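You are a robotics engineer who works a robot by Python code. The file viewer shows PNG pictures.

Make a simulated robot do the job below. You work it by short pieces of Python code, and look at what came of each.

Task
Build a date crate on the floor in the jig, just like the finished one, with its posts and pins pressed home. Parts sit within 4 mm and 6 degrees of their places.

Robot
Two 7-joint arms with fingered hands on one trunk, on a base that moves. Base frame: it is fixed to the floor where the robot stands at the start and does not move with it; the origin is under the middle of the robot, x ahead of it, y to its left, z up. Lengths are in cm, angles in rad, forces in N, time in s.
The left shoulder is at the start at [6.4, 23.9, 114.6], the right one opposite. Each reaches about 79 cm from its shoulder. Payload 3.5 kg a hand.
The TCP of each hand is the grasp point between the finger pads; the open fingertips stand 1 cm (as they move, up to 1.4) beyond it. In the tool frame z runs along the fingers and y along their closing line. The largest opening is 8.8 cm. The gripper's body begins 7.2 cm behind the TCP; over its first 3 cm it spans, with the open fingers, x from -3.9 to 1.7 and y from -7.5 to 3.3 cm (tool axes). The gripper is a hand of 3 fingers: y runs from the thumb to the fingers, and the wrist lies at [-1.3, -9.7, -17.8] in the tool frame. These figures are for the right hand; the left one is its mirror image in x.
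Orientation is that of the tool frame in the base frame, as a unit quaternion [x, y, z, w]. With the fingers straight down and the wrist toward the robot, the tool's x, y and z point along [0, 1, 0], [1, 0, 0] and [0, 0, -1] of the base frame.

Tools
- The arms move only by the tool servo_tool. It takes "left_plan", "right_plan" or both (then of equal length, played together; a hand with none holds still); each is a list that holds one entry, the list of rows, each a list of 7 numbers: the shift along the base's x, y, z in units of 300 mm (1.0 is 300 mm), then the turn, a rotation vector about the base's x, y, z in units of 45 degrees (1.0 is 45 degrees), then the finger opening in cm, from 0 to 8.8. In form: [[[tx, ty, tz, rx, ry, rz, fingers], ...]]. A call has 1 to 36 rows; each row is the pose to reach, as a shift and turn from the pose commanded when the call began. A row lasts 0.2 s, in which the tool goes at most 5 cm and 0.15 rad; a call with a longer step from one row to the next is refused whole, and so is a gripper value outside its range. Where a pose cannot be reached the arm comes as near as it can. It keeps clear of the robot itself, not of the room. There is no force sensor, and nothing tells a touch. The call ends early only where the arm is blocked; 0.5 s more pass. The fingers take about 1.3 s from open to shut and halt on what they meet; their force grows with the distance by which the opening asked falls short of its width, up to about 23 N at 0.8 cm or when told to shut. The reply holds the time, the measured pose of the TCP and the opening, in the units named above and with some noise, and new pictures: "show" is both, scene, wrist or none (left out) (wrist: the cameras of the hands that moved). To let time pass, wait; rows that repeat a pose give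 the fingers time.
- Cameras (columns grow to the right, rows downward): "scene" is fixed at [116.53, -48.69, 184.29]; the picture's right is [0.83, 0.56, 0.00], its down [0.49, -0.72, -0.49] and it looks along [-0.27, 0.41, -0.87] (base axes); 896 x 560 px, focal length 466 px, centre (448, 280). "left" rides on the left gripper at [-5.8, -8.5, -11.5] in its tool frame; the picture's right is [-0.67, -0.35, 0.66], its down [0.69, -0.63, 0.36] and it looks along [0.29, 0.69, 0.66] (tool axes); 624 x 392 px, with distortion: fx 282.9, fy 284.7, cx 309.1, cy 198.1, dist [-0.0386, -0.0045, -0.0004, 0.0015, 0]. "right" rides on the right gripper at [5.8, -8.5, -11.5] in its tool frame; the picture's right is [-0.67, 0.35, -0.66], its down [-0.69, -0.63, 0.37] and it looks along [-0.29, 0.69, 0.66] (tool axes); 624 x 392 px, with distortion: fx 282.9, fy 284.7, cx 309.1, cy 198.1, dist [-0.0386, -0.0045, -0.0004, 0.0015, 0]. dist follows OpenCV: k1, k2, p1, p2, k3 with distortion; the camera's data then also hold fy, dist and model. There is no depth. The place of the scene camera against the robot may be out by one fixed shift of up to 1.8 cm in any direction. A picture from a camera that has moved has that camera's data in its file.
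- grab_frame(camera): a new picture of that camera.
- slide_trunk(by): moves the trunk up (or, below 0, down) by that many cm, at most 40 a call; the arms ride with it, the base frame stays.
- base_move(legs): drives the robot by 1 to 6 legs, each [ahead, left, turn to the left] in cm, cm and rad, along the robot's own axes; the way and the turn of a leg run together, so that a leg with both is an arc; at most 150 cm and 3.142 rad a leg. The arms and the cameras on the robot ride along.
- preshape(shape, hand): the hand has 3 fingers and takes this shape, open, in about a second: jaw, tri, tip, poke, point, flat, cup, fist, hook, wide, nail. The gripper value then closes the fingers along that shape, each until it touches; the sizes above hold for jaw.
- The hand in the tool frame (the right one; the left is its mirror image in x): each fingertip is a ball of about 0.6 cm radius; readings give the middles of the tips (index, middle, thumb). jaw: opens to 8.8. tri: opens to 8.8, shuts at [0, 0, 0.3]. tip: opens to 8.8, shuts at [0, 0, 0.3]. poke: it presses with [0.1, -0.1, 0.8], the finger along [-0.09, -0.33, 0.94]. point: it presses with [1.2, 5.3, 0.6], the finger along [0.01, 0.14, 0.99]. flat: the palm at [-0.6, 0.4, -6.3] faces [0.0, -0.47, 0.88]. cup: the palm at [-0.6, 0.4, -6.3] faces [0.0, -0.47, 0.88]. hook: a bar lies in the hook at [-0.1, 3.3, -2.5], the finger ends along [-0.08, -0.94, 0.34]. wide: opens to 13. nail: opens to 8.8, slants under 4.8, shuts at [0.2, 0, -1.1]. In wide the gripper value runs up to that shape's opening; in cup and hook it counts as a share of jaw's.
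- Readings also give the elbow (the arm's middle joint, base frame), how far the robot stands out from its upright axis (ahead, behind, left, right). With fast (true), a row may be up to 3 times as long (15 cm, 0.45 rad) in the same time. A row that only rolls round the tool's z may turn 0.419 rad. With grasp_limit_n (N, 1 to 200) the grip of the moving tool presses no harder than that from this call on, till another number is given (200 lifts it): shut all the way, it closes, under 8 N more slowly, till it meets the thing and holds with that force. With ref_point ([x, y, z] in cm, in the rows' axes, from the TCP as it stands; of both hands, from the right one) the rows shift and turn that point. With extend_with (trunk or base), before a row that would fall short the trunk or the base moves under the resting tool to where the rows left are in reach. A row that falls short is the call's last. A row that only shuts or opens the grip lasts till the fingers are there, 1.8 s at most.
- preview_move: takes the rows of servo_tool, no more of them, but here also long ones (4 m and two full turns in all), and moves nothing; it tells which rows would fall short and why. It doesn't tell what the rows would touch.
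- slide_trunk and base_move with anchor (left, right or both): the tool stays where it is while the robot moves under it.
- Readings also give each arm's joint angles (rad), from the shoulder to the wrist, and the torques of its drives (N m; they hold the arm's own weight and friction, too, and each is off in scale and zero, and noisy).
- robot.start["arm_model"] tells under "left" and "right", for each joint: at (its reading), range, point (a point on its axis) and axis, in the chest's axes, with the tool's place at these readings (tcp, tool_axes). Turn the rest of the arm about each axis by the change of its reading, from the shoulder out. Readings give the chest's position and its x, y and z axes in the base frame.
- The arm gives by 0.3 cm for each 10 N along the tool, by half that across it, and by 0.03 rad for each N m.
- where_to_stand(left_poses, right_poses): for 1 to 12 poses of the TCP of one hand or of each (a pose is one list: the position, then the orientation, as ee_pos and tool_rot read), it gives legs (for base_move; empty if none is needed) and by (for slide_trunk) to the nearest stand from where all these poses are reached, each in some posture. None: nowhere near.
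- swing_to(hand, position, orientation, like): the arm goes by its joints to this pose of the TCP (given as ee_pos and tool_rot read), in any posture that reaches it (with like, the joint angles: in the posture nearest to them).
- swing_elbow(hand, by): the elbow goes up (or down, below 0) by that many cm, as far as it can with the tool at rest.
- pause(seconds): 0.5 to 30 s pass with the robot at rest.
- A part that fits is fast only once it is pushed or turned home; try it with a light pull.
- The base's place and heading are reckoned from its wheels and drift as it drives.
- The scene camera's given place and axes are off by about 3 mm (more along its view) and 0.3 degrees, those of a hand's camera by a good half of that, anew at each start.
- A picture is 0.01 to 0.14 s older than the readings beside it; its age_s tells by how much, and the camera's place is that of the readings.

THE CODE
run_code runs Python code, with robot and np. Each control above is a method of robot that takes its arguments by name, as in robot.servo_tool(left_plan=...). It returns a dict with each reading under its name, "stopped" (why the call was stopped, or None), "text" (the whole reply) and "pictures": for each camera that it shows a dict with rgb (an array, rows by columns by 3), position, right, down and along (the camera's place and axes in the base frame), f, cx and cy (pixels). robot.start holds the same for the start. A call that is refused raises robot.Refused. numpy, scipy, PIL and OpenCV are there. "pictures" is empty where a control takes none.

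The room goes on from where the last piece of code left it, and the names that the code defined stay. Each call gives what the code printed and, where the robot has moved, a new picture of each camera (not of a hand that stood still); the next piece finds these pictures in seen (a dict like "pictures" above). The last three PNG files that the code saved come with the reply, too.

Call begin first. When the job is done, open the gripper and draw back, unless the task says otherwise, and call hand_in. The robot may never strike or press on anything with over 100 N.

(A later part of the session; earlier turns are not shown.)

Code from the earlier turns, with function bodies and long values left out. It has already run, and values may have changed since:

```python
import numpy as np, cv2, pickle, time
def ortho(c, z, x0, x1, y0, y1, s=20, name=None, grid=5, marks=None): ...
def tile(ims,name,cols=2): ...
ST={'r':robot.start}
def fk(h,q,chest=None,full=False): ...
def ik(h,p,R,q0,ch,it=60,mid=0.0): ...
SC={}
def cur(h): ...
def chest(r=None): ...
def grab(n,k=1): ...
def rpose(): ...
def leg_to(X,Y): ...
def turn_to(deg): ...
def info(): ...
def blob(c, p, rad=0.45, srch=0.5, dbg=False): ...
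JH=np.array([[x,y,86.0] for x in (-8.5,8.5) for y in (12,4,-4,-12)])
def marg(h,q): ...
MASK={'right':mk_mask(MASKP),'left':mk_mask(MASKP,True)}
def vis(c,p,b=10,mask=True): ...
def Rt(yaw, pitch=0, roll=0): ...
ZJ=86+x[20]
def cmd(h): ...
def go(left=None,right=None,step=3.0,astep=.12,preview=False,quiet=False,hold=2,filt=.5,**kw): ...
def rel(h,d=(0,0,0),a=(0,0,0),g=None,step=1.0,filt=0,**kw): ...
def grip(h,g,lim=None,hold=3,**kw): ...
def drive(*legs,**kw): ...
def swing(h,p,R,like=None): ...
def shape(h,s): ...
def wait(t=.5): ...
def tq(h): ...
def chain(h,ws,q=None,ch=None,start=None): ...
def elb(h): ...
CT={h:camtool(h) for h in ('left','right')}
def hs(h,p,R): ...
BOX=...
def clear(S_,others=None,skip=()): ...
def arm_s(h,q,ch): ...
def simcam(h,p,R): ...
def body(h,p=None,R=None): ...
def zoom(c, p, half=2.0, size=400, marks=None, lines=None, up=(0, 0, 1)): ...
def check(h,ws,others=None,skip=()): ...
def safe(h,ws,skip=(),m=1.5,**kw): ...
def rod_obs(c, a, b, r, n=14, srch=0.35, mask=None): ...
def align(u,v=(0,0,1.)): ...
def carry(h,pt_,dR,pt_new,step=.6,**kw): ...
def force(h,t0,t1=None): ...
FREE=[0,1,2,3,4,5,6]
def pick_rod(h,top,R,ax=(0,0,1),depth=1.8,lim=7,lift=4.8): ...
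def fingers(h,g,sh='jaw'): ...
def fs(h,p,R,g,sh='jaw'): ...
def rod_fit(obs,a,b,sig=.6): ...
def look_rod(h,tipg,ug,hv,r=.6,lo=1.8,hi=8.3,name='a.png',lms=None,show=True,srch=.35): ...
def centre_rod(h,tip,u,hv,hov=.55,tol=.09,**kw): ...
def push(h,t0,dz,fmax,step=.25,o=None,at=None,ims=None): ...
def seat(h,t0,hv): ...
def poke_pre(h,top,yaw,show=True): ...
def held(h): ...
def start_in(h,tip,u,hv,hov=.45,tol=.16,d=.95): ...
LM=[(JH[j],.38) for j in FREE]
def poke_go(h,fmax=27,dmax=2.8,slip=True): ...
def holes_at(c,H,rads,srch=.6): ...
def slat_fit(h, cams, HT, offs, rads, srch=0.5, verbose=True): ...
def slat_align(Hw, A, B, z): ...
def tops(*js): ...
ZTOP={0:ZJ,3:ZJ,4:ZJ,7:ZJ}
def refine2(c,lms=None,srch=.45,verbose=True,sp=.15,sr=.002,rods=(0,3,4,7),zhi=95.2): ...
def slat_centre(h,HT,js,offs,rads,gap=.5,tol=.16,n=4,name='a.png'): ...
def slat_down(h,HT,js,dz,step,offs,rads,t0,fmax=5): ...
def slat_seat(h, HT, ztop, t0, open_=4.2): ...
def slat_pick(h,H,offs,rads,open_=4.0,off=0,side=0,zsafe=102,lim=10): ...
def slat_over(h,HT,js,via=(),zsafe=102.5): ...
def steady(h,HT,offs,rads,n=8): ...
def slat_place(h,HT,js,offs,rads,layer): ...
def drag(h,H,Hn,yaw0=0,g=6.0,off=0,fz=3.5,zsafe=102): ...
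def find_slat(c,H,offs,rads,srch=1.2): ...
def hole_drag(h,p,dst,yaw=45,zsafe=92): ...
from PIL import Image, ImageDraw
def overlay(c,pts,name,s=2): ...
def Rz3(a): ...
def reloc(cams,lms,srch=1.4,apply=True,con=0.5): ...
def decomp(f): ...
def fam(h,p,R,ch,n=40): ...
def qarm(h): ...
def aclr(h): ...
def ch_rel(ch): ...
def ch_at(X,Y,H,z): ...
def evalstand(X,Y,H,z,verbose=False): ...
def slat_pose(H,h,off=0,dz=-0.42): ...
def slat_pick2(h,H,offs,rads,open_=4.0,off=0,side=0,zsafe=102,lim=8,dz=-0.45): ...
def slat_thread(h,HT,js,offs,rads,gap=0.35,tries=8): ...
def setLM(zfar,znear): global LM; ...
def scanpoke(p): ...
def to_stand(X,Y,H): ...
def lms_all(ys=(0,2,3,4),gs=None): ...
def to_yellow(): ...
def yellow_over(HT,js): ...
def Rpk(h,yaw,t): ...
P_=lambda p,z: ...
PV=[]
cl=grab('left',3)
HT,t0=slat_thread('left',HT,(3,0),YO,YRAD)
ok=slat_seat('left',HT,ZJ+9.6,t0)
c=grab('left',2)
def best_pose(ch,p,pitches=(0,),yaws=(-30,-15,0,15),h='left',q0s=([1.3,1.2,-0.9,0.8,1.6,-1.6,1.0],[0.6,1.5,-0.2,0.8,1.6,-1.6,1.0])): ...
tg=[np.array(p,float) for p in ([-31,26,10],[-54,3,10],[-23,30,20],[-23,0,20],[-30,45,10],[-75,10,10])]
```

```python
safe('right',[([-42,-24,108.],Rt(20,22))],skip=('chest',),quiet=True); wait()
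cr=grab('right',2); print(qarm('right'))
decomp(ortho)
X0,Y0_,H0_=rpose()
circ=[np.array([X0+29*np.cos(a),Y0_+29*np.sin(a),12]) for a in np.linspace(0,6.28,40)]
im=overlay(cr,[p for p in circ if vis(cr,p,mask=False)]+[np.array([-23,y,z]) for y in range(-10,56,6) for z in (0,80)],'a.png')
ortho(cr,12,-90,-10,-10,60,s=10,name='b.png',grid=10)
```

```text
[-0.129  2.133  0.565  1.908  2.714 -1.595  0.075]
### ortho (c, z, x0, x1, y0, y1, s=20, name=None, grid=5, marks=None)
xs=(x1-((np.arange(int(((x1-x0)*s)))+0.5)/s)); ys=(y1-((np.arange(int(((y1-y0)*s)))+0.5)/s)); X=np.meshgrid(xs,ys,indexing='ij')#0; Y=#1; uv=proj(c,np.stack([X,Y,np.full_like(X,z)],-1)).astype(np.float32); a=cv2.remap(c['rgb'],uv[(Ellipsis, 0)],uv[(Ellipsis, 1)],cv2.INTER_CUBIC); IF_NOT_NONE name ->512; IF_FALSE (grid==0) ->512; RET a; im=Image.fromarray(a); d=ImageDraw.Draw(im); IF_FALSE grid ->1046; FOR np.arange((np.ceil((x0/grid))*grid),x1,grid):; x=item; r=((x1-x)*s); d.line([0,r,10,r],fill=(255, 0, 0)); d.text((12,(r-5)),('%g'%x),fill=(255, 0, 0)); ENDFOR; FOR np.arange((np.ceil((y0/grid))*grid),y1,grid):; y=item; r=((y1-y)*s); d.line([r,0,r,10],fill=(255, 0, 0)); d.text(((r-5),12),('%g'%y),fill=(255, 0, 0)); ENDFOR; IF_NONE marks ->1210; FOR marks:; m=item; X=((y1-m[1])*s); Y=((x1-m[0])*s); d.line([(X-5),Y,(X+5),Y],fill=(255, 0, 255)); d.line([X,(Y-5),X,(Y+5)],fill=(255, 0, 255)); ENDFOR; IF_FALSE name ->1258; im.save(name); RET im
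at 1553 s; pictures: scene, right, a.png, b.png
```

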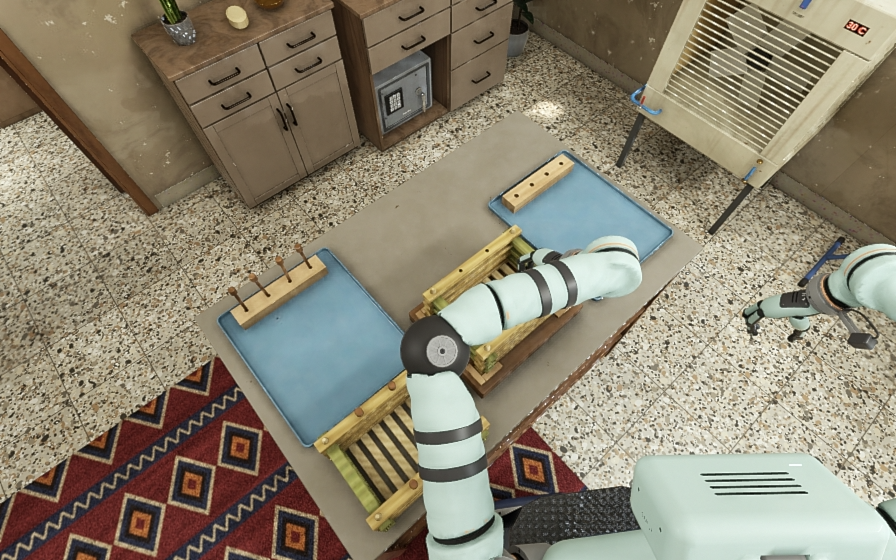

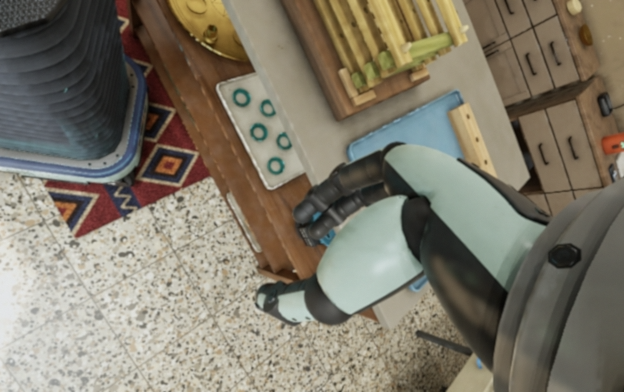

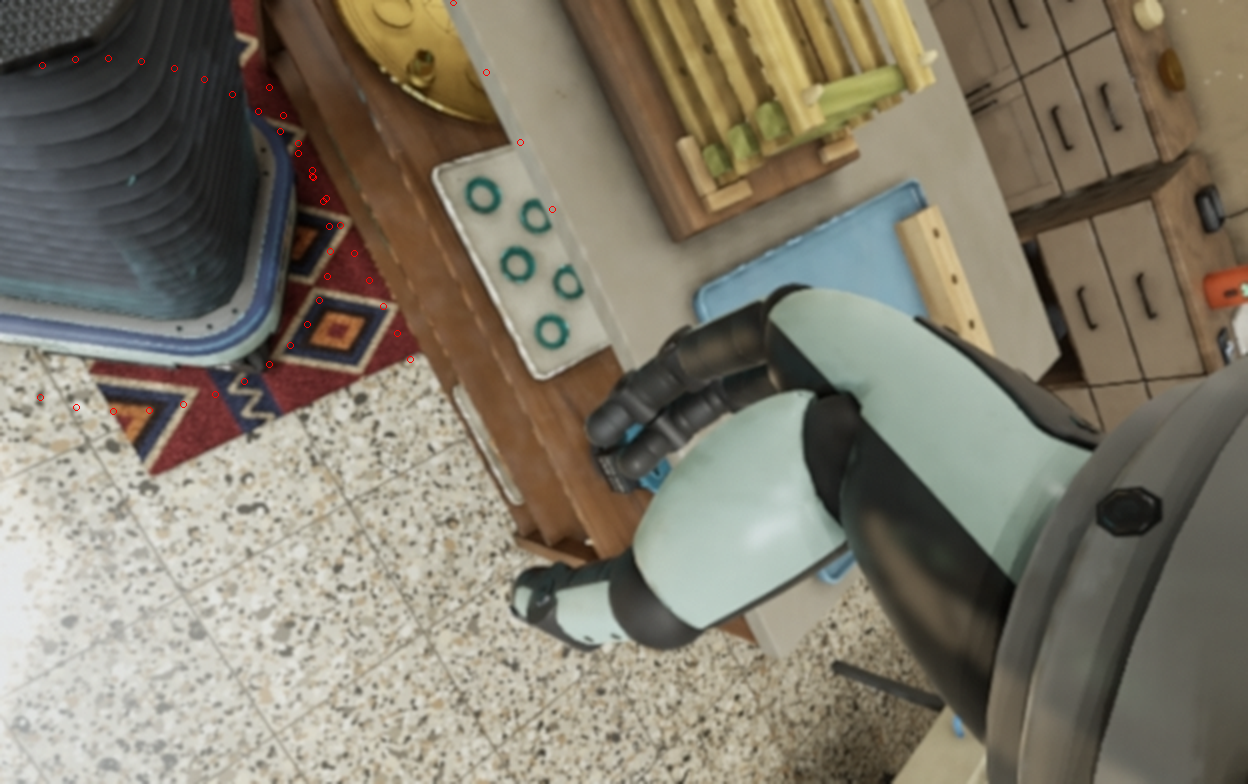

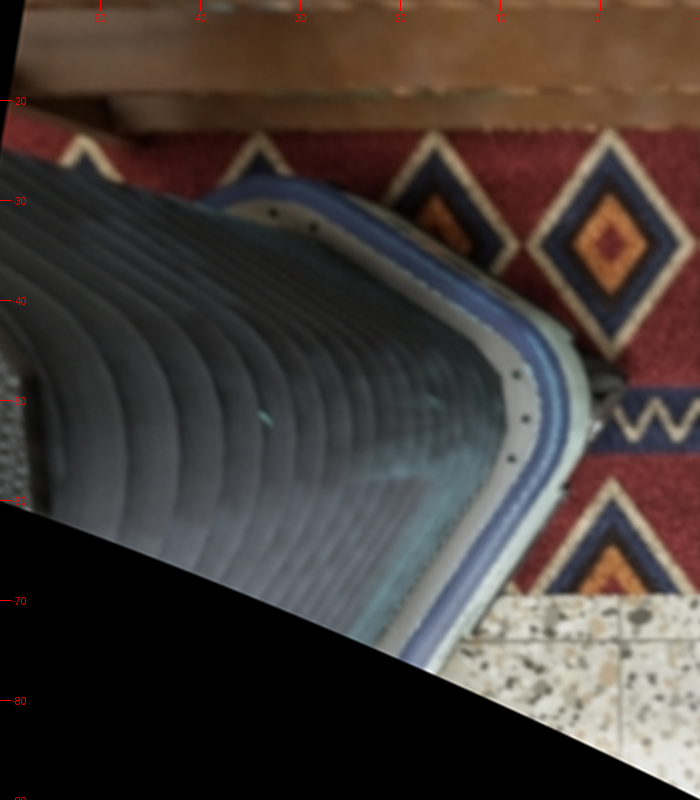

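```python
ch=ch_at(-52,36,-70,110)
def rep(h,p,R,q0,ch):
    q,e=ik(h,np.array(p,float),R,np.array(q0),ch,60,mid=0.1)
    print(h,np.round(p,1),'e %.2f m %.2f'%(e,marg(h,q)),q.round(2),'elb',fk(h,q,ch,True)[2][3].round(0),'clr %.1f'%clear(arm_s(h,q,ch),None,('chest',))); return q
q=[1.3,1.3,-0.9,0.8,1.6,-1.6,1.0]
for y in (27.3,33.3,39.3,45.3):
    for z in (90.5,97): q=rep('left',[38.2,y,z],Rt(5),q,ch)
print()
for yaw in (-45,-70,-90):
    q=[1.3,1.2,-0.6,1.6,2,-1.6,0.5]
    for j in FREE:
        for z in (106,97): q=rep('left',np.r_[JH[j][:2],z],Rt(yaw),q,ch)
```

```text
left [38.2 27.3 90.5] e 0.00 m 0.69 [ 0.69  1.66 -0.85  0.72  1.8  -1.03  1.03] elb [  2.  38. 112.] clr 13.4
left [38.2 27.3 97. ] e 0.00 m 0.66 [ 0.77  1.71 -0.75  0.7   1.8  -1.21  1.  ] elb [  2.  38. 114.] clr 15.6
left [38.2 33.3 90.5] e 0.00 m 0.73 [ 0.36  1.75 -0.72  0.76  1.99 -0.9   0.89] elb [  1.  42. 114.] clr 14.7
left [38.2 33.3 97. ] e 0.00 m 0.70 [ 0.35  1.83 -0.6   0.73  2.05 -1.06  0.87] elb [  1.  42. 116.] clr 17.4
left [38.2 39.3 90.5] e 0.01 m 0.62 [-0.05  1.79 -0.51  0.73  2.25 -0.8   0.68] elb [  1.  44. 114.] clr 15.1
left [38.2 39.3 97. ] e 0.03 m 0.38 [-0.21  1.91 -0.41  0.68  2.48 -0.9   0.6 ] elb [  0.  43. 118.] clr 19.0
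left [38.2 45.3 90.5] e 0.01 m 0.55 [-0.36  1.71 -0.14  0.62  2.31 -0.83  0.49] elb [  0.  46. 113.] clr 14.0
left [38.2 45.3 97. ] e 0.01 m 0.53 [-0.53  1.7   0.39  0.56  2.07 -1.08  0.56] elb [ -0.  47. 114.] clr 15.7

left [ -8.5   4.  106. ] e 0.00 m 0.22 [ 1.46  1.73 -0.81  2.29  2.01 -1.93  2.03] elb [  1.  36. 119.] clr 20.4
left [-8.5  4.  97. ] e 0.00 m 0.12 [ 1.25  1.7  -0.89  2.39  1.66 -1.72  2.08] elb [  1.  36. 117.] clr 13.2
left [ -8.5  -4.  106. ] e 0.00 m 0.47 [ 1.64  1.47 -1.01  2.04  1.92 -1.98  2.02] elb [  0.  28. 118.] clr 18.5
left [-8.5 -4.  97. ] e 0.00 m 0.39 [ 1.46  1.45 -1.1   2.13  1.64 -1.78  2.05] elb [  1.  28. 115.] clr 12.3
left [  8.5   4.  106. ] e 0.00 m 0.68 [ 1.37  1.89 -0.97  1.83  1.86 -1.43  1.27] elb [ -0.  40. 120.] clr 20.8
left [ 8.5  4.  97. ] e 0.00 m 0.59 [ 1.2   1.88 -1.06  1.92  1.61 -1.15  1.33] elb [  0.  40. 119.] clr 14.0
left [  8.5  -4.  106. ] e 0.00 m 0.92 [ 1.46  1.58 -0.95  1.59  1.78 -1.6   1.32] elb [  1.  32. 117.] clr 18.3
left [ 8.5 -4.  97. ] e 0.00 m 0.84 [ 1.27  1.58 -0.99  1.68  1.59 -1.36  1.36] elb [  2.  32. 115.] clr 12.2
left [ -8.5   4.  106. ] e 0.00 m 0.27 [ 1.1   1.87 -0.51  2.25  1.97 -1.44  1.3 ] elb [ -0.  40. 120.] clr 21.1
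left [-8.5  4.  97. ] e 0.00 m 0.16 [ 0.88  1.84 -0.59  2.35  1.6  -1.21  1.38] elb [  1.  40. 118.] clr 14.2
left [ -8.5  -4.  106. ] e 0.00 m 0.50 [ 1.31  1.49 -0.64  2.02  1.88 -1.73  1.4 ] elb [  2.  30. 115.] clr 16.4
left [-8.5 -4.  97. ] e 0.00 m 0.41 [ 1.1   1.47 -0.68  2.1   1.6  -1.52  1.4 ] elb [  2.  31. 112.] clr 11.3
left [  8.5   4.  106. ] e 0.00 m 0.63 [ 0.86  1.93 -0.52  1.71  2.13 -1.19  0.56] elb [ -0.  41. 121.] clr 21.3
left [ 8.5  4.  97. ] e 0.00 m 0.65 [ 0.72  1.92 -0.64  1.8   1.92 -0.87  0.54] elb [ -0.  41. 119.] clr 14.5
left [  8.5  -4.  106. ] e 0.00 m 0.95 [ 1.15  1.52 -0.53  1.49  1.91 -1.55  0.74] elb [  2.  32. 114.] clr 15.2
left [ 8.5 -4.  97. ] e 0.00 m 0.94 [ 0.92  1.51 -0.52  1.58  1.75 -1.29  0.7 ] elb [  2.  34. 111.] clr 11.2
left [ -8.5   4.  106. ] e 0.00 m 0.36 [ 0.87  1.96 -0.37  2.16  2.15 -1.16  0.69] elb [ -1.  42. 122.] clr 21.6
left [-8.5  4.  97. ] e 0.00 m 0.26 [ 0.71  1.92 -0.48  2.26  1.79 -0.89  0.74] elb [ -0.  41. 120.] clr 14.7
left [ -8.5  -4.  106. ] e 0.00 m 0.58 [ 1.19  1.49 -0.51  1.94  1.99 -1.57  0.9 ] elb [  2.  31. 114.] clr 15.1
left [-8.5 -4.  97. ] e 0.00 m 0.49 [ 0.96  1.46 -0.52  2.02  1.74 -1.35  0.86] elb [  2.  32. 110.] clr 10.8
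left [  8.5   4.  106. ] e 0.00 m 0.51 [ 0.6   1.8  -0.17  1.55  2.35 -1.35  0.14] elb [  1.  40. 117.] clr 18.7
left [ 8.5  4.  97. ] e 0.00 m 0.70 [ 0.32  1.7  -0.05  1.64  2.16 -1.14  0.07] elb [  1.  41. 113.] clr 13.1
left [  8.5  -4.  106. ] e 0.00 m 0.76 [ 1.11  1.44 -0.39  1.34  2.1  -1.64  0.31] elb [  2.  31. 112.] clr 13.3
left [ 8.5 -4.  97. ] e 0.00 m 0.91 [ 0.85  1.38 -0.31  1.43  1.95 -1.42  0.22] elb [  2.  32. 108.] clr 9.1
at 1553 s; pictures: none, as the robot has not moved
```

```python
pc,Rc=cmd('left')
safe('left',[(np.r_[pc[:2],111],Rc),([10,33,112],Rt(-20))],skip=('chest',),quiet=True)
ws=[([-35,-22,111.],Rt(20)),([-18,-12,112.],Rt(41))]
chain('right',ws); safe('right',ws,skip=('chest',),quiet=True)
info()
drive(leg_to(-57,31)); drive(turn_to(-65)); drive(leg_to(-54,36)); info()
cl=grab('left',3); cr=grab('right',3)
x=reloc([cl,cr],list(LM),srch=1.6)
```

```text
[-35. -22. 111.] e 0.00 m 0.15 [-0.23  2.08  0.76  1.91  2.69 -1.25 -0.05] elb [-72. -24. 125.] wr [-44. -27. 129.]
[-18. -12. 112.] e 10.82 m 0.03 [-0.93  2.54  1.49  1.43  2.77 -1.29 -0.22] elb [-57. -24. 125.] wr [-29. -25. 131.]
Traceback (most recent call last):
  File "code180", line 5, in <module>
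    chain('right',ws); safe('right',ws,skip=('chest',),quiet=True)
                       ~~~~^^^^^^^^^^^^^^^^^^^^^^^^^^^^^^^^^^^^^^^
  File "code46", line 14, in safe
    if r[0]<m or r[1]<m or r[3]>.5: raise RuntimeError('path not clear: hand %.1f arm %.1f joint %.2f ik %.2f'%r)
                                    ^^^^^^^^^^^^^^^^^^^^^^^^^^^^^^^^^^^^^^^^^^^^^^^^^^^^^^^^^^^^^^^^^^^^^^^^^^^^^
RuntimeError: path not clear: hand 15.4 arm 37.1 joint 0.03 ik 10.93
at 1556 s; pictures: scene, left
```

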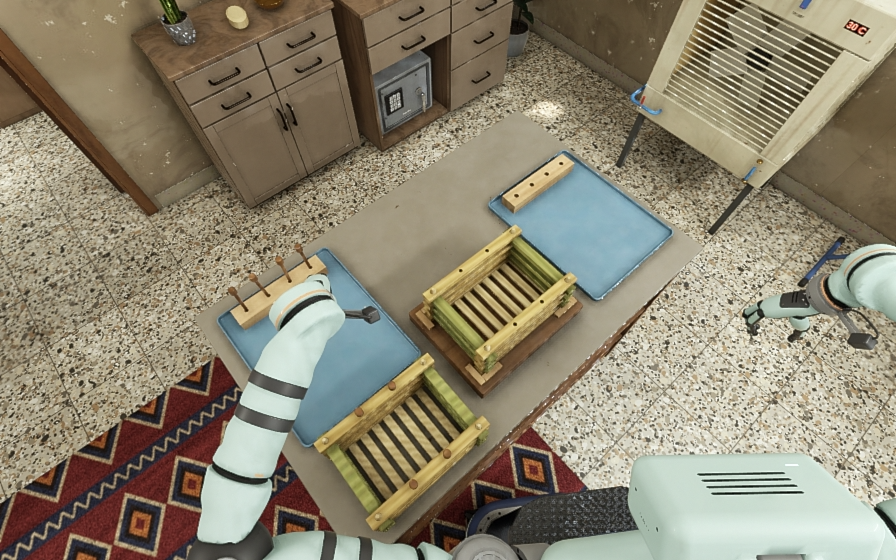

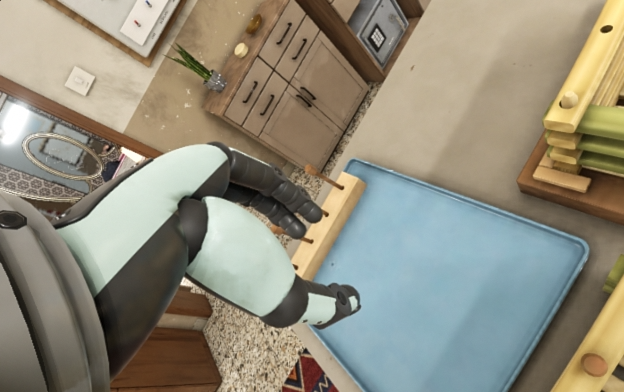

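```python
def find_view2(h,targets,ch,others,yawr,n=5000,seed=0,dr=(22,42),azr=(-10,90),elr=(8,35),top=5,q0=(1.0,1.1,-0.4,1.5,2.0,-1.7,0.5),skip=('chest',)):
    rs=np.random.RandomState(seed); tg=np.mean(targets,0); C=[]
    sh=fk(h,np.zeros(7),ch,True)[2][1]
    for i in range(n):
        R=Rt(rs.uniform(*yawr),rs.uniform(-50,20),rs.uniform(-30,30))
        a=np.radians(rs.uniform(*azr)); e=np.radians(rs.uniform(*elr)); d=rs.uniform(*dr)
        v=np.array([np.cos(a)*np.cos(e),np.sin(a)*np.cos(e),-np.sin(e)])
        p=tg-v*d-R@CT[h][0]; S_=hs(h,p,R)
        if np.linalg.norm(S_[5,:3]-sh)>55 or clear(S_,others,skip)<4: continue
        c=simcam(h,p,R)
        if not all(vis(c,t,25) for t in targets): continue
        C.append((d,p,R,np.degrees(a),np.degrees(e)))
    C.sort(key=lambda o:o[0]); out=[]
    for d,p,R,a,e in C[:60]:
        q,er=ik(h,p,R,np.array(q0),ch,60,mid=0.15)
        if er>0.2 or marg(h,q)<0.35 or clear(arm_s(h,q,ch),others,skip)<4: continue
        print('view',p.round(1),'d %.0f az %.0f el %.0f'%(d,a,e),q.round(2),'elb',fk(h,q,ch,True)[2][3].round(0)); out.append((p,R,q))
        if len(out)>=top: break
    return out
chN=ch_at(-52.5,36,-65,111)
oth=np.concatenate([hs('left',np.r_[JH[j][:2],z],Rt(-80)) for j in FREE for z in (97,107)])
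TG=[np.r_[JH[j][:2],z] for j in FREE for z in (92,103)]
VR=find_view2('right',TG,chN,oth,(-50,50),n=12000,dr=(24,45))
```

```text
view [-18.   -5.8  98.4] d 30 az -5 el 16 [ 1.09  0.26 -0.72  1.82  0.68 -1.14  1.27] elb [-62.  -5.  93.]
view [-16.8  -9.   99. ] d 30 az 8 el 23 [ 1.31  0.31 -0.68  1.47  1.32 -1.16  0.89] elb [-60.  -8.  99.]
view [-19.3  -3.5  96.6] d 32 az -9 el 9 [ 1.12  0.3  -0.79  1.87  0.8  -1.19  0.85] elb [-62.  -6.  94.]
view [-17.6  -9.6 101.8] d 32 az 5 el 20 [ 1.24  0.32 -0.63  1.63  1.11 -1.06  0.71] elb [-61.  -8.  97.]
view [-19.4  -7.6 103.2] d 32 az -4 el 17 [ 1.26  0.35 -0.75  1.87  0.78 -1.26  0.85] elb [-61.  -9.  98.]
at 1556 s; pictures: none, as the robot has not moved
```

```python
VR=find_view2('right',TG,chN,oth,(-50,60),n=25000,dr=(30,46),azr=(15,50),elr=(15,35),top=6)
for p_,R_,q_ in VR: print(p_,R_[:,1],R_[:,2], simcam('right',p_,R_)['position'])
```

```text
view [-15.8 -13.4 105. ] d 33 az 17 el 15 [ 1.28  0.25 -0.47  1.38  1.51 -0.96 -0.47] elb [-59.  -8.  98.]
view [-17.8 -13.2  99.3] d 34 az 18 el 17 [ 1.32  0.25 -0.49  1.21  1.66 -1.24  0.12] elb [-58.  -8.  99.]
view [-15.1 -13.2 105.4] d 34 az 20 el 19 [ 1.36  0.17 -0.35  1.14  1.76 -1.17 -0.44] elb [-56.  -7. 100.]
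view [-16.1 -12.1 106.5] d 34 az 16 el 16 [ 1.28  0.23 -0.43  1.39  1.61 -1.01 -0.58] elb [-58.  -7.  98.]
view [-17.5 -13.8 101.1] d 34 az 18 el 16 [ 1.32  0.25 -0.46  1.25  1.64 -1.2  -0.12] elb [-58.  -8.  99.]
view [-17.1 -14.5 103.5] d 34 az 20 el 26 [ 1.45  0.27 -0.51  1.16  1.64 -1.28  0.3 ] elb [-57.  -9. 103.]
[-15.832 -13.358 105.026] [0.706 0.339 0.622] [ 0.691 -0.138 -0.709] [-30.732  -9.169 106.166]
[-17.798 -13.212  99.259] [ 0.906 -0.083  0.415] [ 0.421  0.274 -0.865] [-30.563 -10.133 107.531]
[-15.075 -13.235 105.402] [0.727 0.249 0.64 ] [ 0.634  0.115 -0.765] [-30.117 -11.06  108.546]
[-16.137 -12.115 106.484] [0.649 0.419 0.636] [ 0.729 -0.1   -0.678] [-31.375  -9.2   106.918]
[-17.475 -13.826 101.118] [0.858 0.105 0.503] [ 0.493  0.112 -0.863] [-31.283 -10.262 107.241]
[-17.101 -14.505 103.516] [ 0.917 -0.171  0.36 ] [ 0.394  0.253 -0.883] [-29.053 -10.489 112.565]
at 1556 s; pictures: none, as the robot has not moved
```

```python
pR=np.array([-36,-24,106.]); RR=Rt(20,-20)
q,e=ik('right',pR,RR,np.array([1.1,0.7,-0.4,1.8,1.5,-1.3,0.8]),chest(),80,mid=0.1); print(q,e,fk('right',q,chest(),True)[2][3])
swing('right',pR,RR,like=q); info()
```

```text
[ 0.343  1.288  0.416  2.086  2.318 -1.485  0.118] 0.0021703278703667063 [-72.938 -27.064 102.642]
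right swung [-35.94  -23.963 105.99 ] err [ 0.06  0.04 -0.01] q [0.166, 1.541, 0.354, 2.025, 2.421, -1.152, -0.176]
robot at X -54.8 Y 25.9 heading -33.6
chest [-53.628  24.184 111.54 ] trunk [-19.0, 26.5] out [55.4, 23.9, 57.4, 61.5]
left [  9.908  32.852 112.18 ] y [ 0.941 -0.339  0.001] z [ 0.003  0.005 -1.   ] elbow [-13.294  60.26  121.27 ] q [1.553, 1.791, -1.0, 1.812, 1.986, -1.58, 1.178] grip 4.14 jaw
right [-35.94  -23.963 105.99 ] y [0.883 0.322 0.342] z [ 0.322  0.116 -0.94 ] elbow [-75.209 -25.014 110.21 ] q [0.166, 1.541, 0.354, 2.025, 2.421, -1.152, -0.176] grip 4.06 jaw
at 1558 s; pictures: scene, right
```

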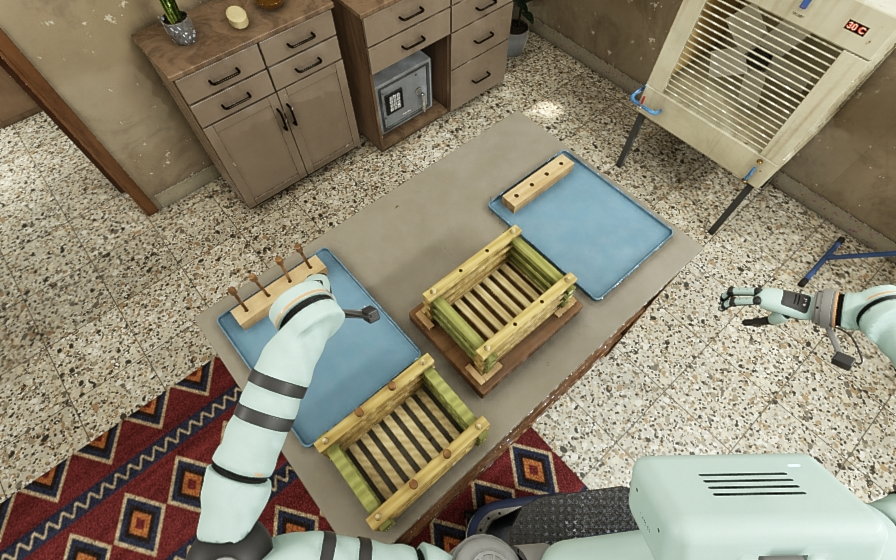

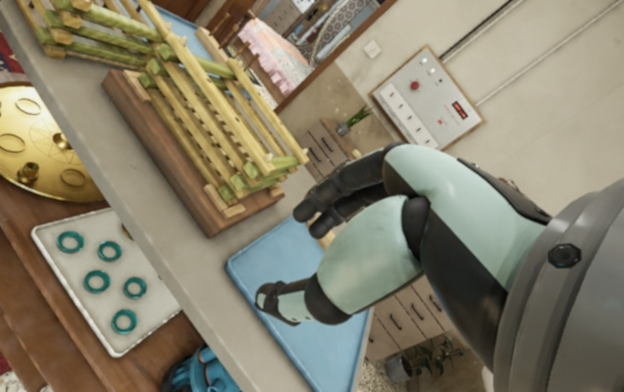

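```python
pO,RO,qO=VR[4]
X0,Y0_,H0_=rpose(); dH=np.radians(H0_+65)
pm=Rz3(dH)@(pO+[-6,0,10]-[-52.5,36,0])+[X0,Y0_,0]; Rm=Rz3(dH)@RO; print(pm)
ws=[([-28,-18,111.],Rt(25,-25)),(pm,Rm)]
chain('right',ws); print(check('right',ws,body('left'),('chest',)))
safe('right',ws,skip=('chest',),quiet=True); info()
```

```text
[ -4.03   -1.49  111.118]
[-28. -18. 111.] e 0.00 m 0.43 [ 0.86  1.52 -0.19  2.08  2.3  -1.05  0.05] elb [-68. -29. 112.] wr [-42. -26. 123.]
[ -4.   -1.5 111.1] e 0.00 m 0.45 [ 1.48  0.58 -0.64  1.45  1.91 -1.14  0.06] elb [-40. -22. 108.] wr [-16. -14. 122.]
(np.float64(12.496617175448492), np.float64(19.325294241462945), np.float64(0.4217474335886324), np.float64(0.017543818880755534))
robot at X -54.8 Y 25.9 heading -33.6
chest [-53.41   24.171 111.45 ] trunk [-19.0, 26.5] out [60.4, 23.9, 57.6, 39.6]
left [  9.864  32.821 112.19 ] y [ 0.941 -0.339  0.001] z [ 0.003  0.005 -1.   ] elbow [-12.984  60.431 120.9  ] q [1.524, 1.789, -0.956, 1.815, 1.993, -1.599, 1.19] grip 4.14 jaw
right [ -3.987  -1.63  111.15 ] y [0.68  0.534 0.503] z [ 0.362  0.352 -0.863] elbow [-40.394 -20.769 108.85 ] q [1.506, 0.63, -0.705, 1.403, 1.998, -1.08, -0.024] grip 4.06 jaw
at 1562 s; pictures: scene, right
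```

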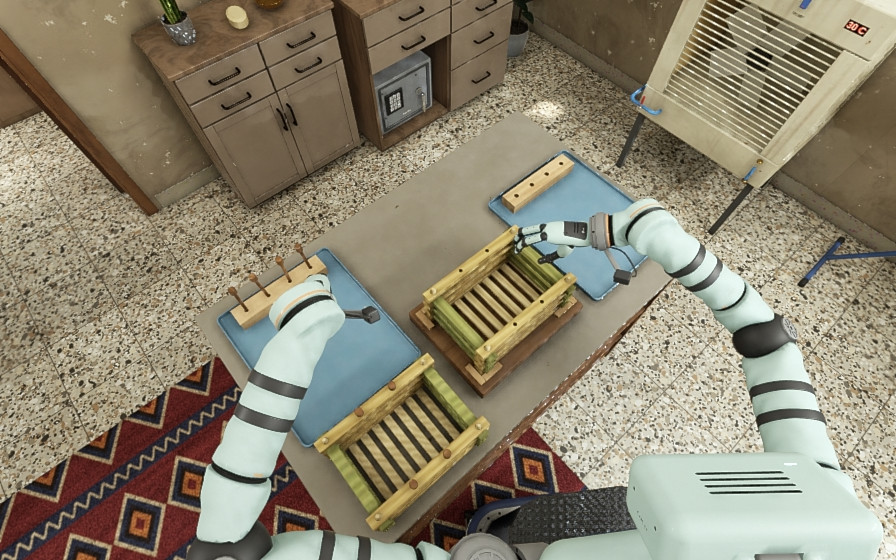

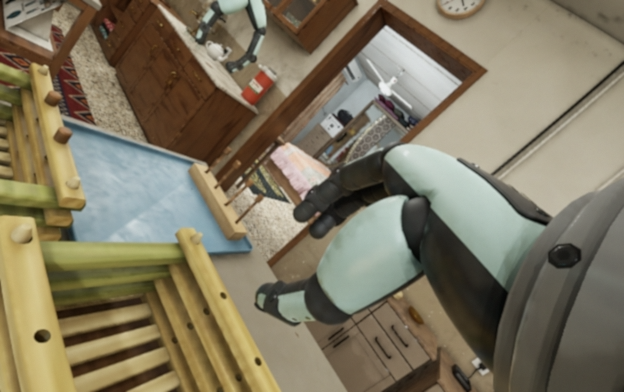

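```python
drive(leg_to(-57,31)); drive(turn_to(-65)); drive(leg_to(-54,36)); info()
cl=grab('left',3); cr=grab('right',3)
x=reloc([cl,cr],list(LM),srch=1.6)
cl=grab('left',3); cr=grab('right',3)
x=reloc([cl,cr],list(LM),srch=0.5); print(rpose())
```

```text
robot at X -57.2 Y 31.3 heading -33.5
robot at X -57.1 Y 31.0 heading -65.4
robot at X -53.5 Y 36.1 heading -65.3
robot at X -53.5 Y 36.1 heading -65.3
chest [-53.505  34.002 111.41 ] trunk [-18.8, 26.6] out [60.4, 26.4, 57.6, 39.5]
left [  4.945   7.861 112.14 ] y [ 0.619 -0.786 -0.001] z [ 0.003  0.004 -1.   ] elbow [ -0.344  43.51  120.85 ] q [1.522, 1.787, -0.956, 1.812, 1.99, -1.597, 1.187] grip 4.14 jaw
right [-25.184 -14.15  111.1  ] y [0.859 0.094 0.503] z [ 0.493  0.11  -0.863] elbow [-66.264 -11.361 109.02 ] q [1.504, 0.632, -0.705, 1.403, 2.0, -1.08, -0.024] grip 4.06 jaw
left [-8.5 -4.  95.2] [-0.4 -0.3]
left [ 8.5  4.  95.2] [ 0.7 -0.1]
left [ 8.5 -4.  95.2] [ 0.5 -0. ]
right [-8.5  4.  95.2] [ 0.1 -0.8]
right [-8.5 -4.  95.2] [ 0.  -1.2]
fit [0.109 0.1  ] 0.8695730130864483 n 5
left [-8.5 -4.  95.2] [-0.4 -0.4]
left [ 8.5  4.  95.2] [ 0.7 -0.1]
left [ 8.5 -4.  95.2] [ 0.5 -0. ]
right [-8.5  4.  95.2] [ 0.1 -0.8]
right [-8.5 -4.  95.2] [ 0.  -1.2]
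fit [0. 0.] 0.0003202205176919104 n 5
(np.float64(-53.03289388195214), np.float64(36.85700837173552), np.float64(-66.1895841853622))
at 1567 s; pictures: scene, right, left
```

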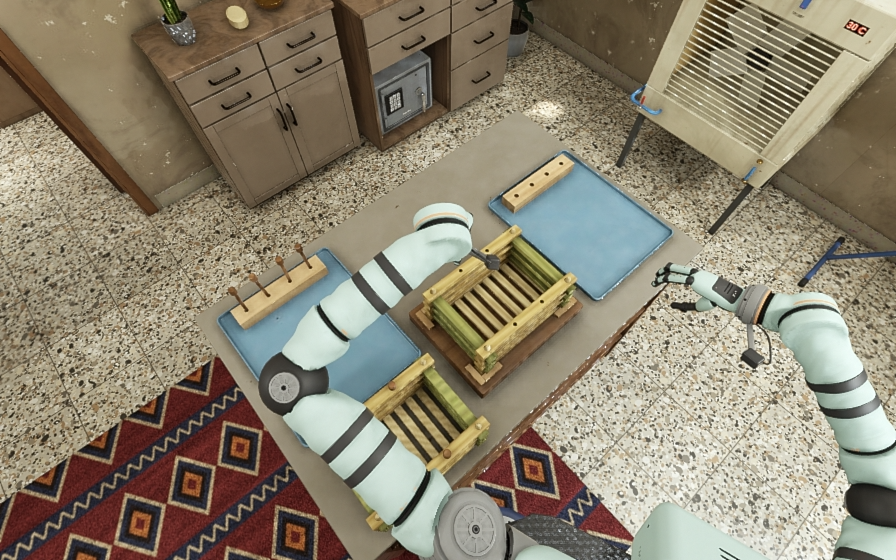

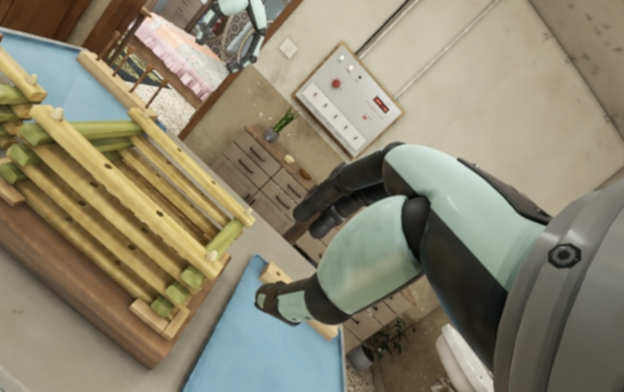

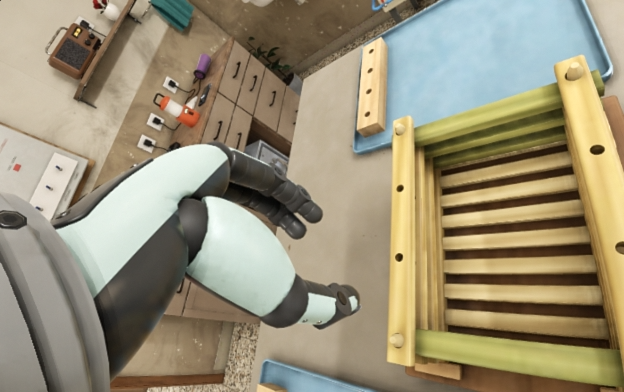

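```python
BOX['chest']=[-75,-36,10,62,0,160]
pO2=pO+[-2,0.5,1.5]
safe('right',[(pO2,RO)],skip=('chest',),quiet=True); print(qarm('right'),elb('right'))
safe('left',[([-6,2,104],Rt(-80))],skip=('chest',),quiet=True); print(qarm('left'),elb('left'))
shape('left','tri')
ims=[]
for g in (2.5,1.5,0.7,0.0):
    grip('left',g,hold=3); wait()
    cr=grab('right',2); cl=grab('left',2); pt,Rr=cur('left')
    tips=[pt+Rr@np.array(t) for t in ST['r']['left_fingertips']]
    ims.append(zoom(cr,pt+[0,0,1.5],3.5,450,marks=tips)[0]); ims.append(zoom(cl,pt+[0,0,1.5],3.5,450,marks=tips)[0])
tile(ims[0::2]+ims[1::2],'a.png',4)
```

```text
[ 1.44   0.412 -0.747  1.206  1.894 -0.979 -0.222] [-61.2  -8.3 104.5]
[ 1.386  1.625 -0.944  2.011  1.854 -1.297  0.953] [  1.6  39.1 118. ]
left tri 8.75 [[-0.72, 4.89, 0.25], [0.76, 4.85, 0.47], [0.04, -4.96, 0.13]]
left grip 2.54 [[-0.71, 1.78, 0.38], [0.71, 1.78, 0.28], [0.01, -1.96, 0.21]]
left grip 1.4 [[-0.77, 1.43, 0.36], [0.65, 1.37, 0.45], [0.04, -1.46, 0.36]]
left grip 0.61 [[-0.71, 0.95, 0.29], [0.76, 0.86, 0.3], [0.01, -1.08, 0.35]]
left grip 0.0 [[-0.76, 0.26, 0.4], [0.71, 0.32, 0.32], [-0.02, -0.26, 0.19]]
at 1582 s; pictures: scene, right, left, a.png
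```

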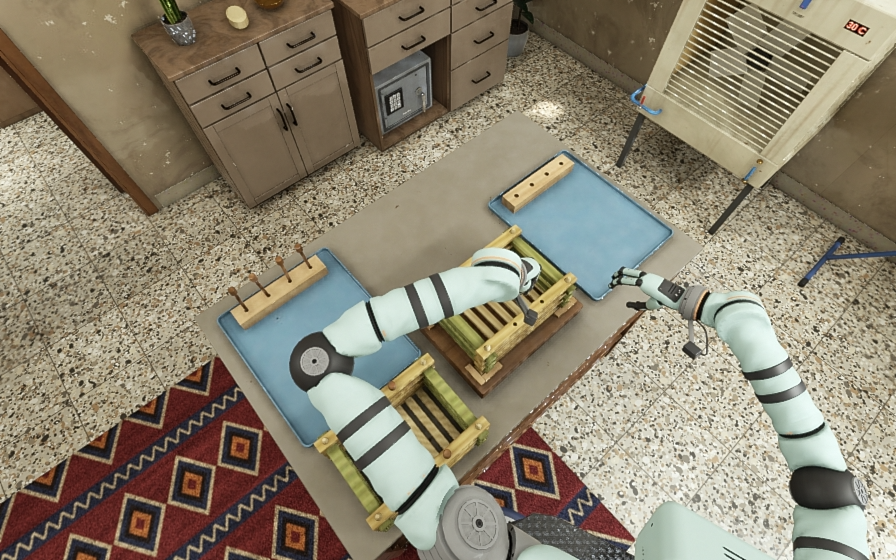

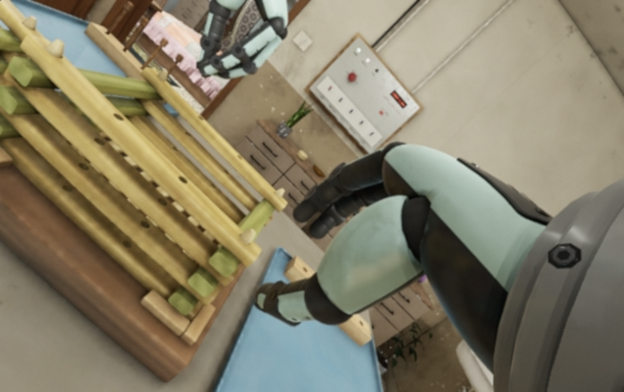

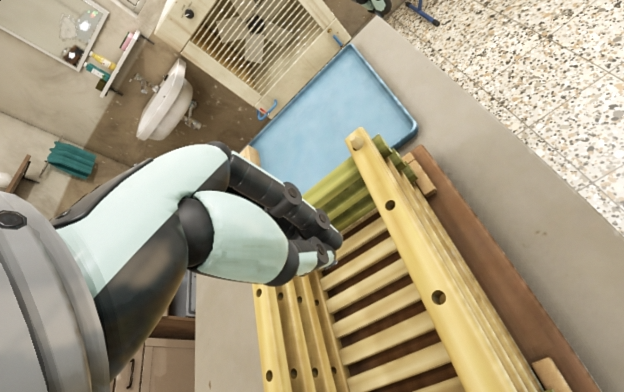

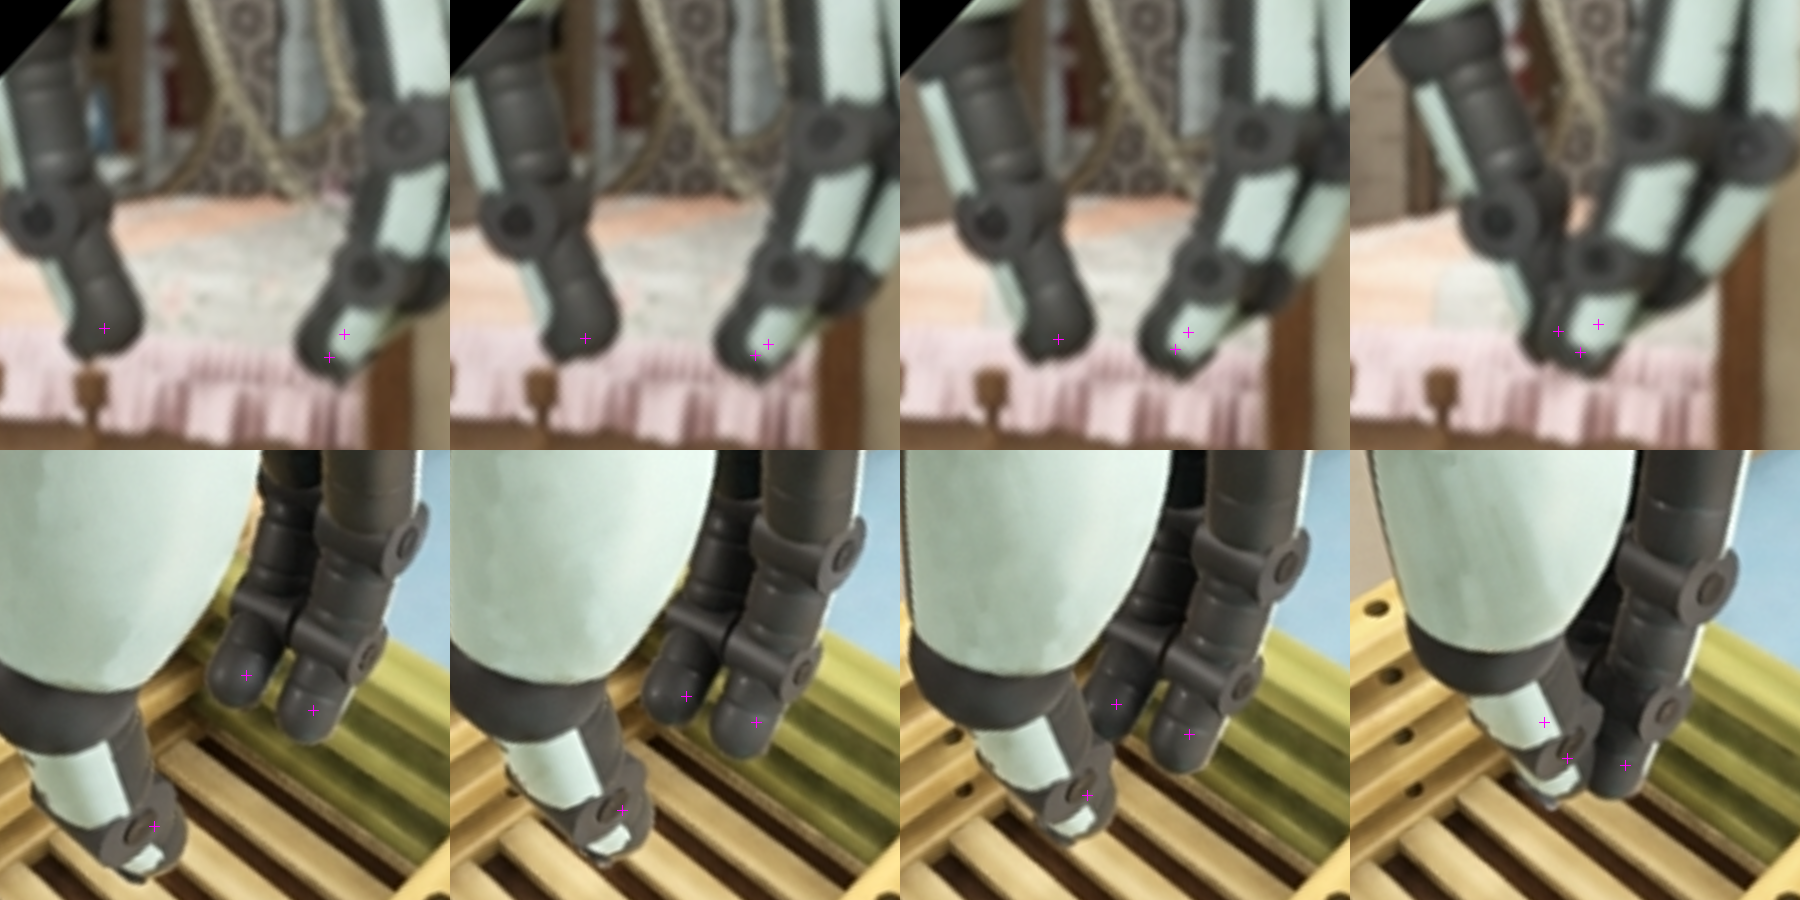

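```python
grip('left',3.0,hold=1)
PIN0=[np.array([38.2,y,0]) for y in (27.25,33.25,39.25,45.25)]
cands=[([31,31,101],Rt(-5)),([31,42,101],Rt(-10)),([30,52,101],Rt(-20)),([31,36,100],Rt(-5,-10)),([30,48,100],Rt(-15,-10))]
for p_,R_ in cands:
    sc=simcam('left',np.array(p_,float),R_); print(p_,[(vis(sc,q_+[0,0,84]),vis(sc,q_+[0,0,93])) for q_ in PIN0])
ws=[([5,15,106],Rt(-50)),([31,31,102],Rt(-5))]+cands[:3]
chain('left',ws)
```

```text
left grip 2.96 [[-0.84, 1.99, 0.42], [0.68, 2.12, 0.32], [0.03, -2.17, 0.26]]
[31, 31, 101] [(True, True), (True, True), (False, False), (False, True)]
[31, 42, 101] [(True, True), (True, True), (True, True), (True, True)]
[30, 52, 101] [(True, False), (True, True), (True, True), (True, True)]
[31, 36, 100] [(True, True), (True, True), (True, True), (False, False)]
[30, 48, 100] [(True, True), (True, True), (True, True), (True, True)]
[  5.  15. 106.] e 0.00 m 0.38 [ 1.28  2.18 -1.03  2.1   1.92 -1.12  1.04] elb [ -6.  51. 125.] wr [ -0.  23. 124.]
[ 31.  31. 102.] e 0.00 m 0.34 [ 1.19  2.02 -1.34  1.21  1.92 -1.06  1.  ] elb [ -3.  48. 122.] wr [ 21.  33. 120.]
[ 31.  31. 101.] e 0.00 m 0.55 [ 1.18  2.01 -1.36  1.22  1.91 -1.03  1.  ] elb [ -3.  48. 122.] wr [ 21.  33. 119.]
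[ 31.  42. 101.] e 0.00 m 0.38 [ 1.23  2.18 -1.65  1.18  2.27 -0.82  0.45] elb [ -6.  52. 124.] wr [ 22.  45. 119.]
[ 30.  52. 101.] e 0.00 m 0.26 [ 1.73  2.3  -2.02  0.95  2.51 -1.   -0.11] elb [ -7.  56. 120.] wr [ 21.  57. 119.]
at 1585 s; pictures: scene, left
```

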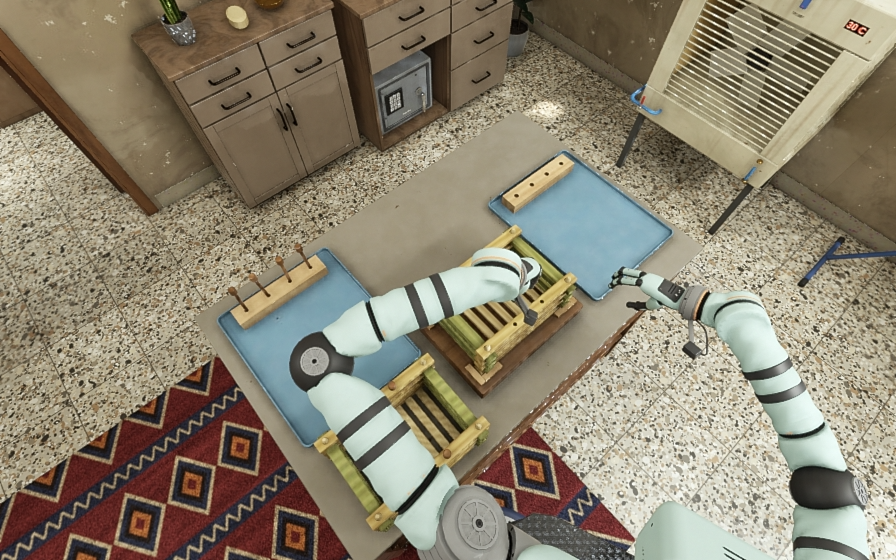

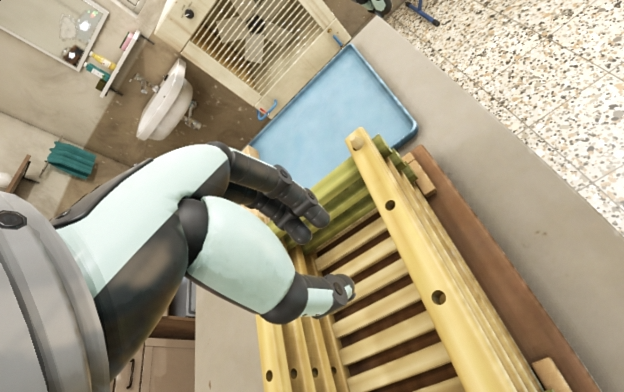

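```python
ws=[([14,8,106],Rt(-45)),([31,24,103],Rt(-5)),([32,30,100],Rt(0))]
chain('left',ws); print(go(left=ws,preview=True,quiet=True))
safe('left',ws,skip=('chest',),step=2); wait(); print(qarm('left'),elb('left'),chest()[0])
P1=grab('left',4)
ws=[([32,43,100],Rt(-5))]
print(go(left=ws,preview=True,quiet=True))
safe('left',ws,skip=('chest',),step=2); wait(); print(qarm('left'),elb('left'),chest()[0])
P2=grab('left',4)
Image.fromarray(P1['rgb']).save('a.png')
```

```text
[ 14.   8. 106.] e 0.00 m 0.53 [ 1.3   1.82 -0.98  1.62  1.86 -1.32  1.  ] elb [ -1.  43. 121.] wr [  8.  16. 124.]
[ 31.  24. 103.] e 0.00 m 0.66 [ 1.15  1.85 -1.09  1.13  1.81 -1.27  1.15] elb [ -1.  44. 120.] wr [ 21.  26. 121.]
[ 32.  30. 100.] e 0.00 m 0.62 [ 1.01  1.94 -1.19  1.16  1.87 -1.08  1.13] elb [ -2.  46. 121.] wr [ 22.  31. 118.]
every row is in reach
left fingertips at the last pose, as now bent (base frame): [[60.1, -27.2, 99.5], [59.8, -28.7, 99.6], [64.2, -28.8, 99.7]]
left at [32.17 30.12 99.9 ] err [ 0.17  0.12 -0.1 ] deg 0.37 grip 2.97
[ 1.002  1.918 -1.141  1.159  1.829 -1.115  1.164] [ -0.5  47.2 119.8] [-53.216  34.614 111.34 ]
every row is in reach
left fingertips at the last pose, as now bent (base frame): [[57.7, -39.7, 99.6], [57.3, -41.2, 99.7], [61.6, -41.7, 99.8]]
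left at [ 32.21  43.08 100.03] err [0.21 0.08 0.03] deg 0.51 grip 2.97
[ 1.1    2.131 -1.557  1.14   2.217 -0.812  0.597] [ -3.7  51.7 122.9] [-53.118  34.737 111.33 ]
at 1595 s; pictures: scene, left, a.png
```

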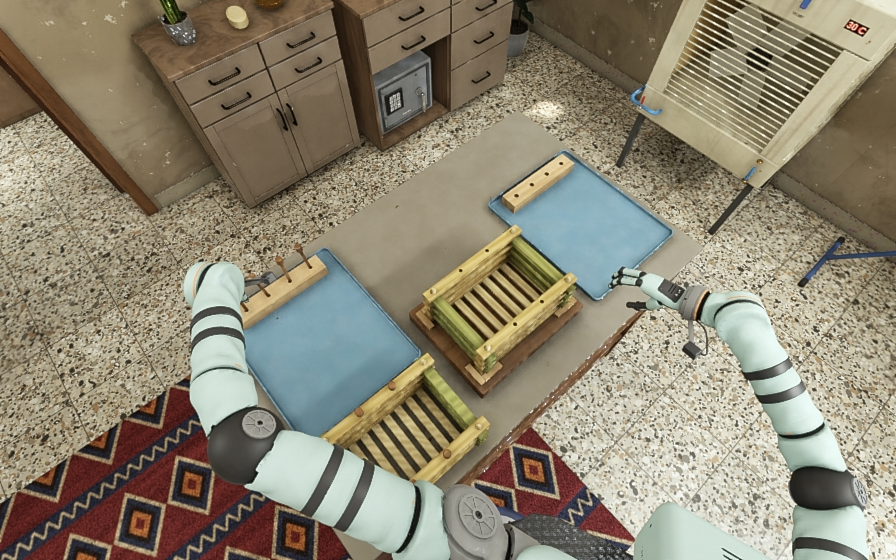

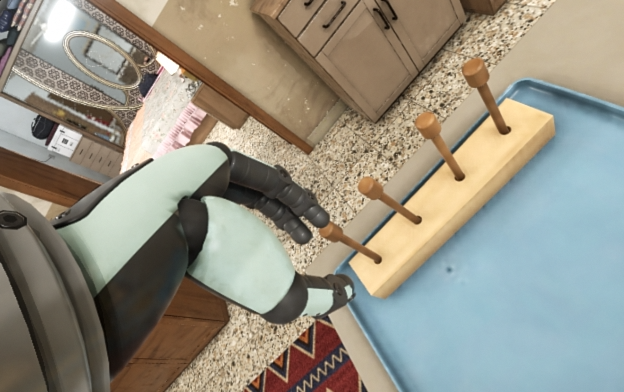

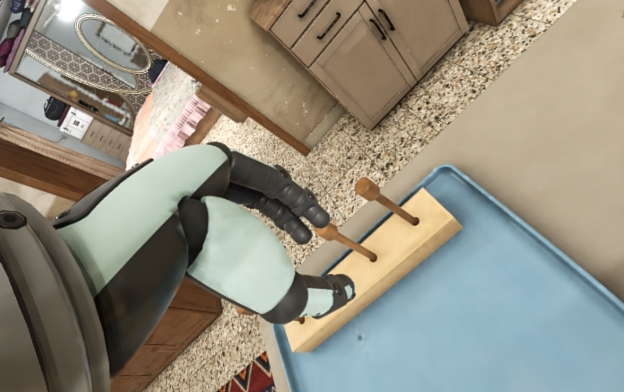

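```python
def fit_pin(cams,a,b,masks=None,srch=0.9,verbose=True):
    # a: axis point at z=84.6, b: axis point at z=90.6
    for it in range(3):
        ob=[]
        for i,c in enumerate(cams):
            M=MASK[c['name']] if masks is None else masks[i]
            ob+=rod_obs(c,a,b,0.35,n=12,srch=srch,mask=M)
            u=(b-a)/np.linalg.norm(b-a)
            if it>0: ob+=rod_obs(c,b+u*1.45,b+u*2.0,0.75,n=4,srch=0.3,mask=M)
        a,b,res=rod_fit(ob,a,b); srch=0.3
    if verbose: print([sum(o[0] is c for o in ob) for c in cams],'res %.2f'%np.median(np.abs(res)),a.round(2),b.round(2),'w',np.round(np.median([o[3] for o in ob if o[3]<1]),2),np.round(np.median([o[3] for o in ob if o[3]>1] or [0]),2))
    return a,b
def ring(p,u,r): 
    E=align(u).T; return [p+r*(E@np.array([np.cos(t),np.sin(t),0])) for t in np.linspace(0,2*np.pi,25)]
PINS={}
ims=[]
for k in range(4):
    cams=[P1,P2] if k<2 else [P2]+PV
    a,b=fit_pin(cams,PIN0[k]+[0,0,84.6],PIN0[k]+[0,0,90.6]); PINS[k]=(a,b); u=(b-a)/np.linalg.norm(b-a)
    at=lambda z:a+u*(z-a[2])/u[2]
    for c in (P1,P2):
        ims.append(zoom(c,at(92.0),1.8,400,lines=[ring(at(91.6),u,0.75),ring(at(93.0),u,0.75),[at(90),at(93.2)]])[0])
tile(ims[0::2]+ims[1::2],'a.png',4)
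```

```text
[16, 16] res 0.00 [39.04 27.16 84.6 ] [39.23 27.37 90.6 ] w 0.76 1.56
[16, 16] res 0.02 [39.18 32.87 84.62] [37.79 33.25 90.63] w 0.76 1.48
[16, 16, 16] res 0.01 [38.63 39.39 84.6 ] [38.89 39.6  90.6 ] w 0.76 1.56
[16, 16, 16] res 0.02 [38.53 45.11 84.6 ] [38.86 44.94 90.6 ] w 0.74 1.56
at 1595 s; pictures: a.png
```

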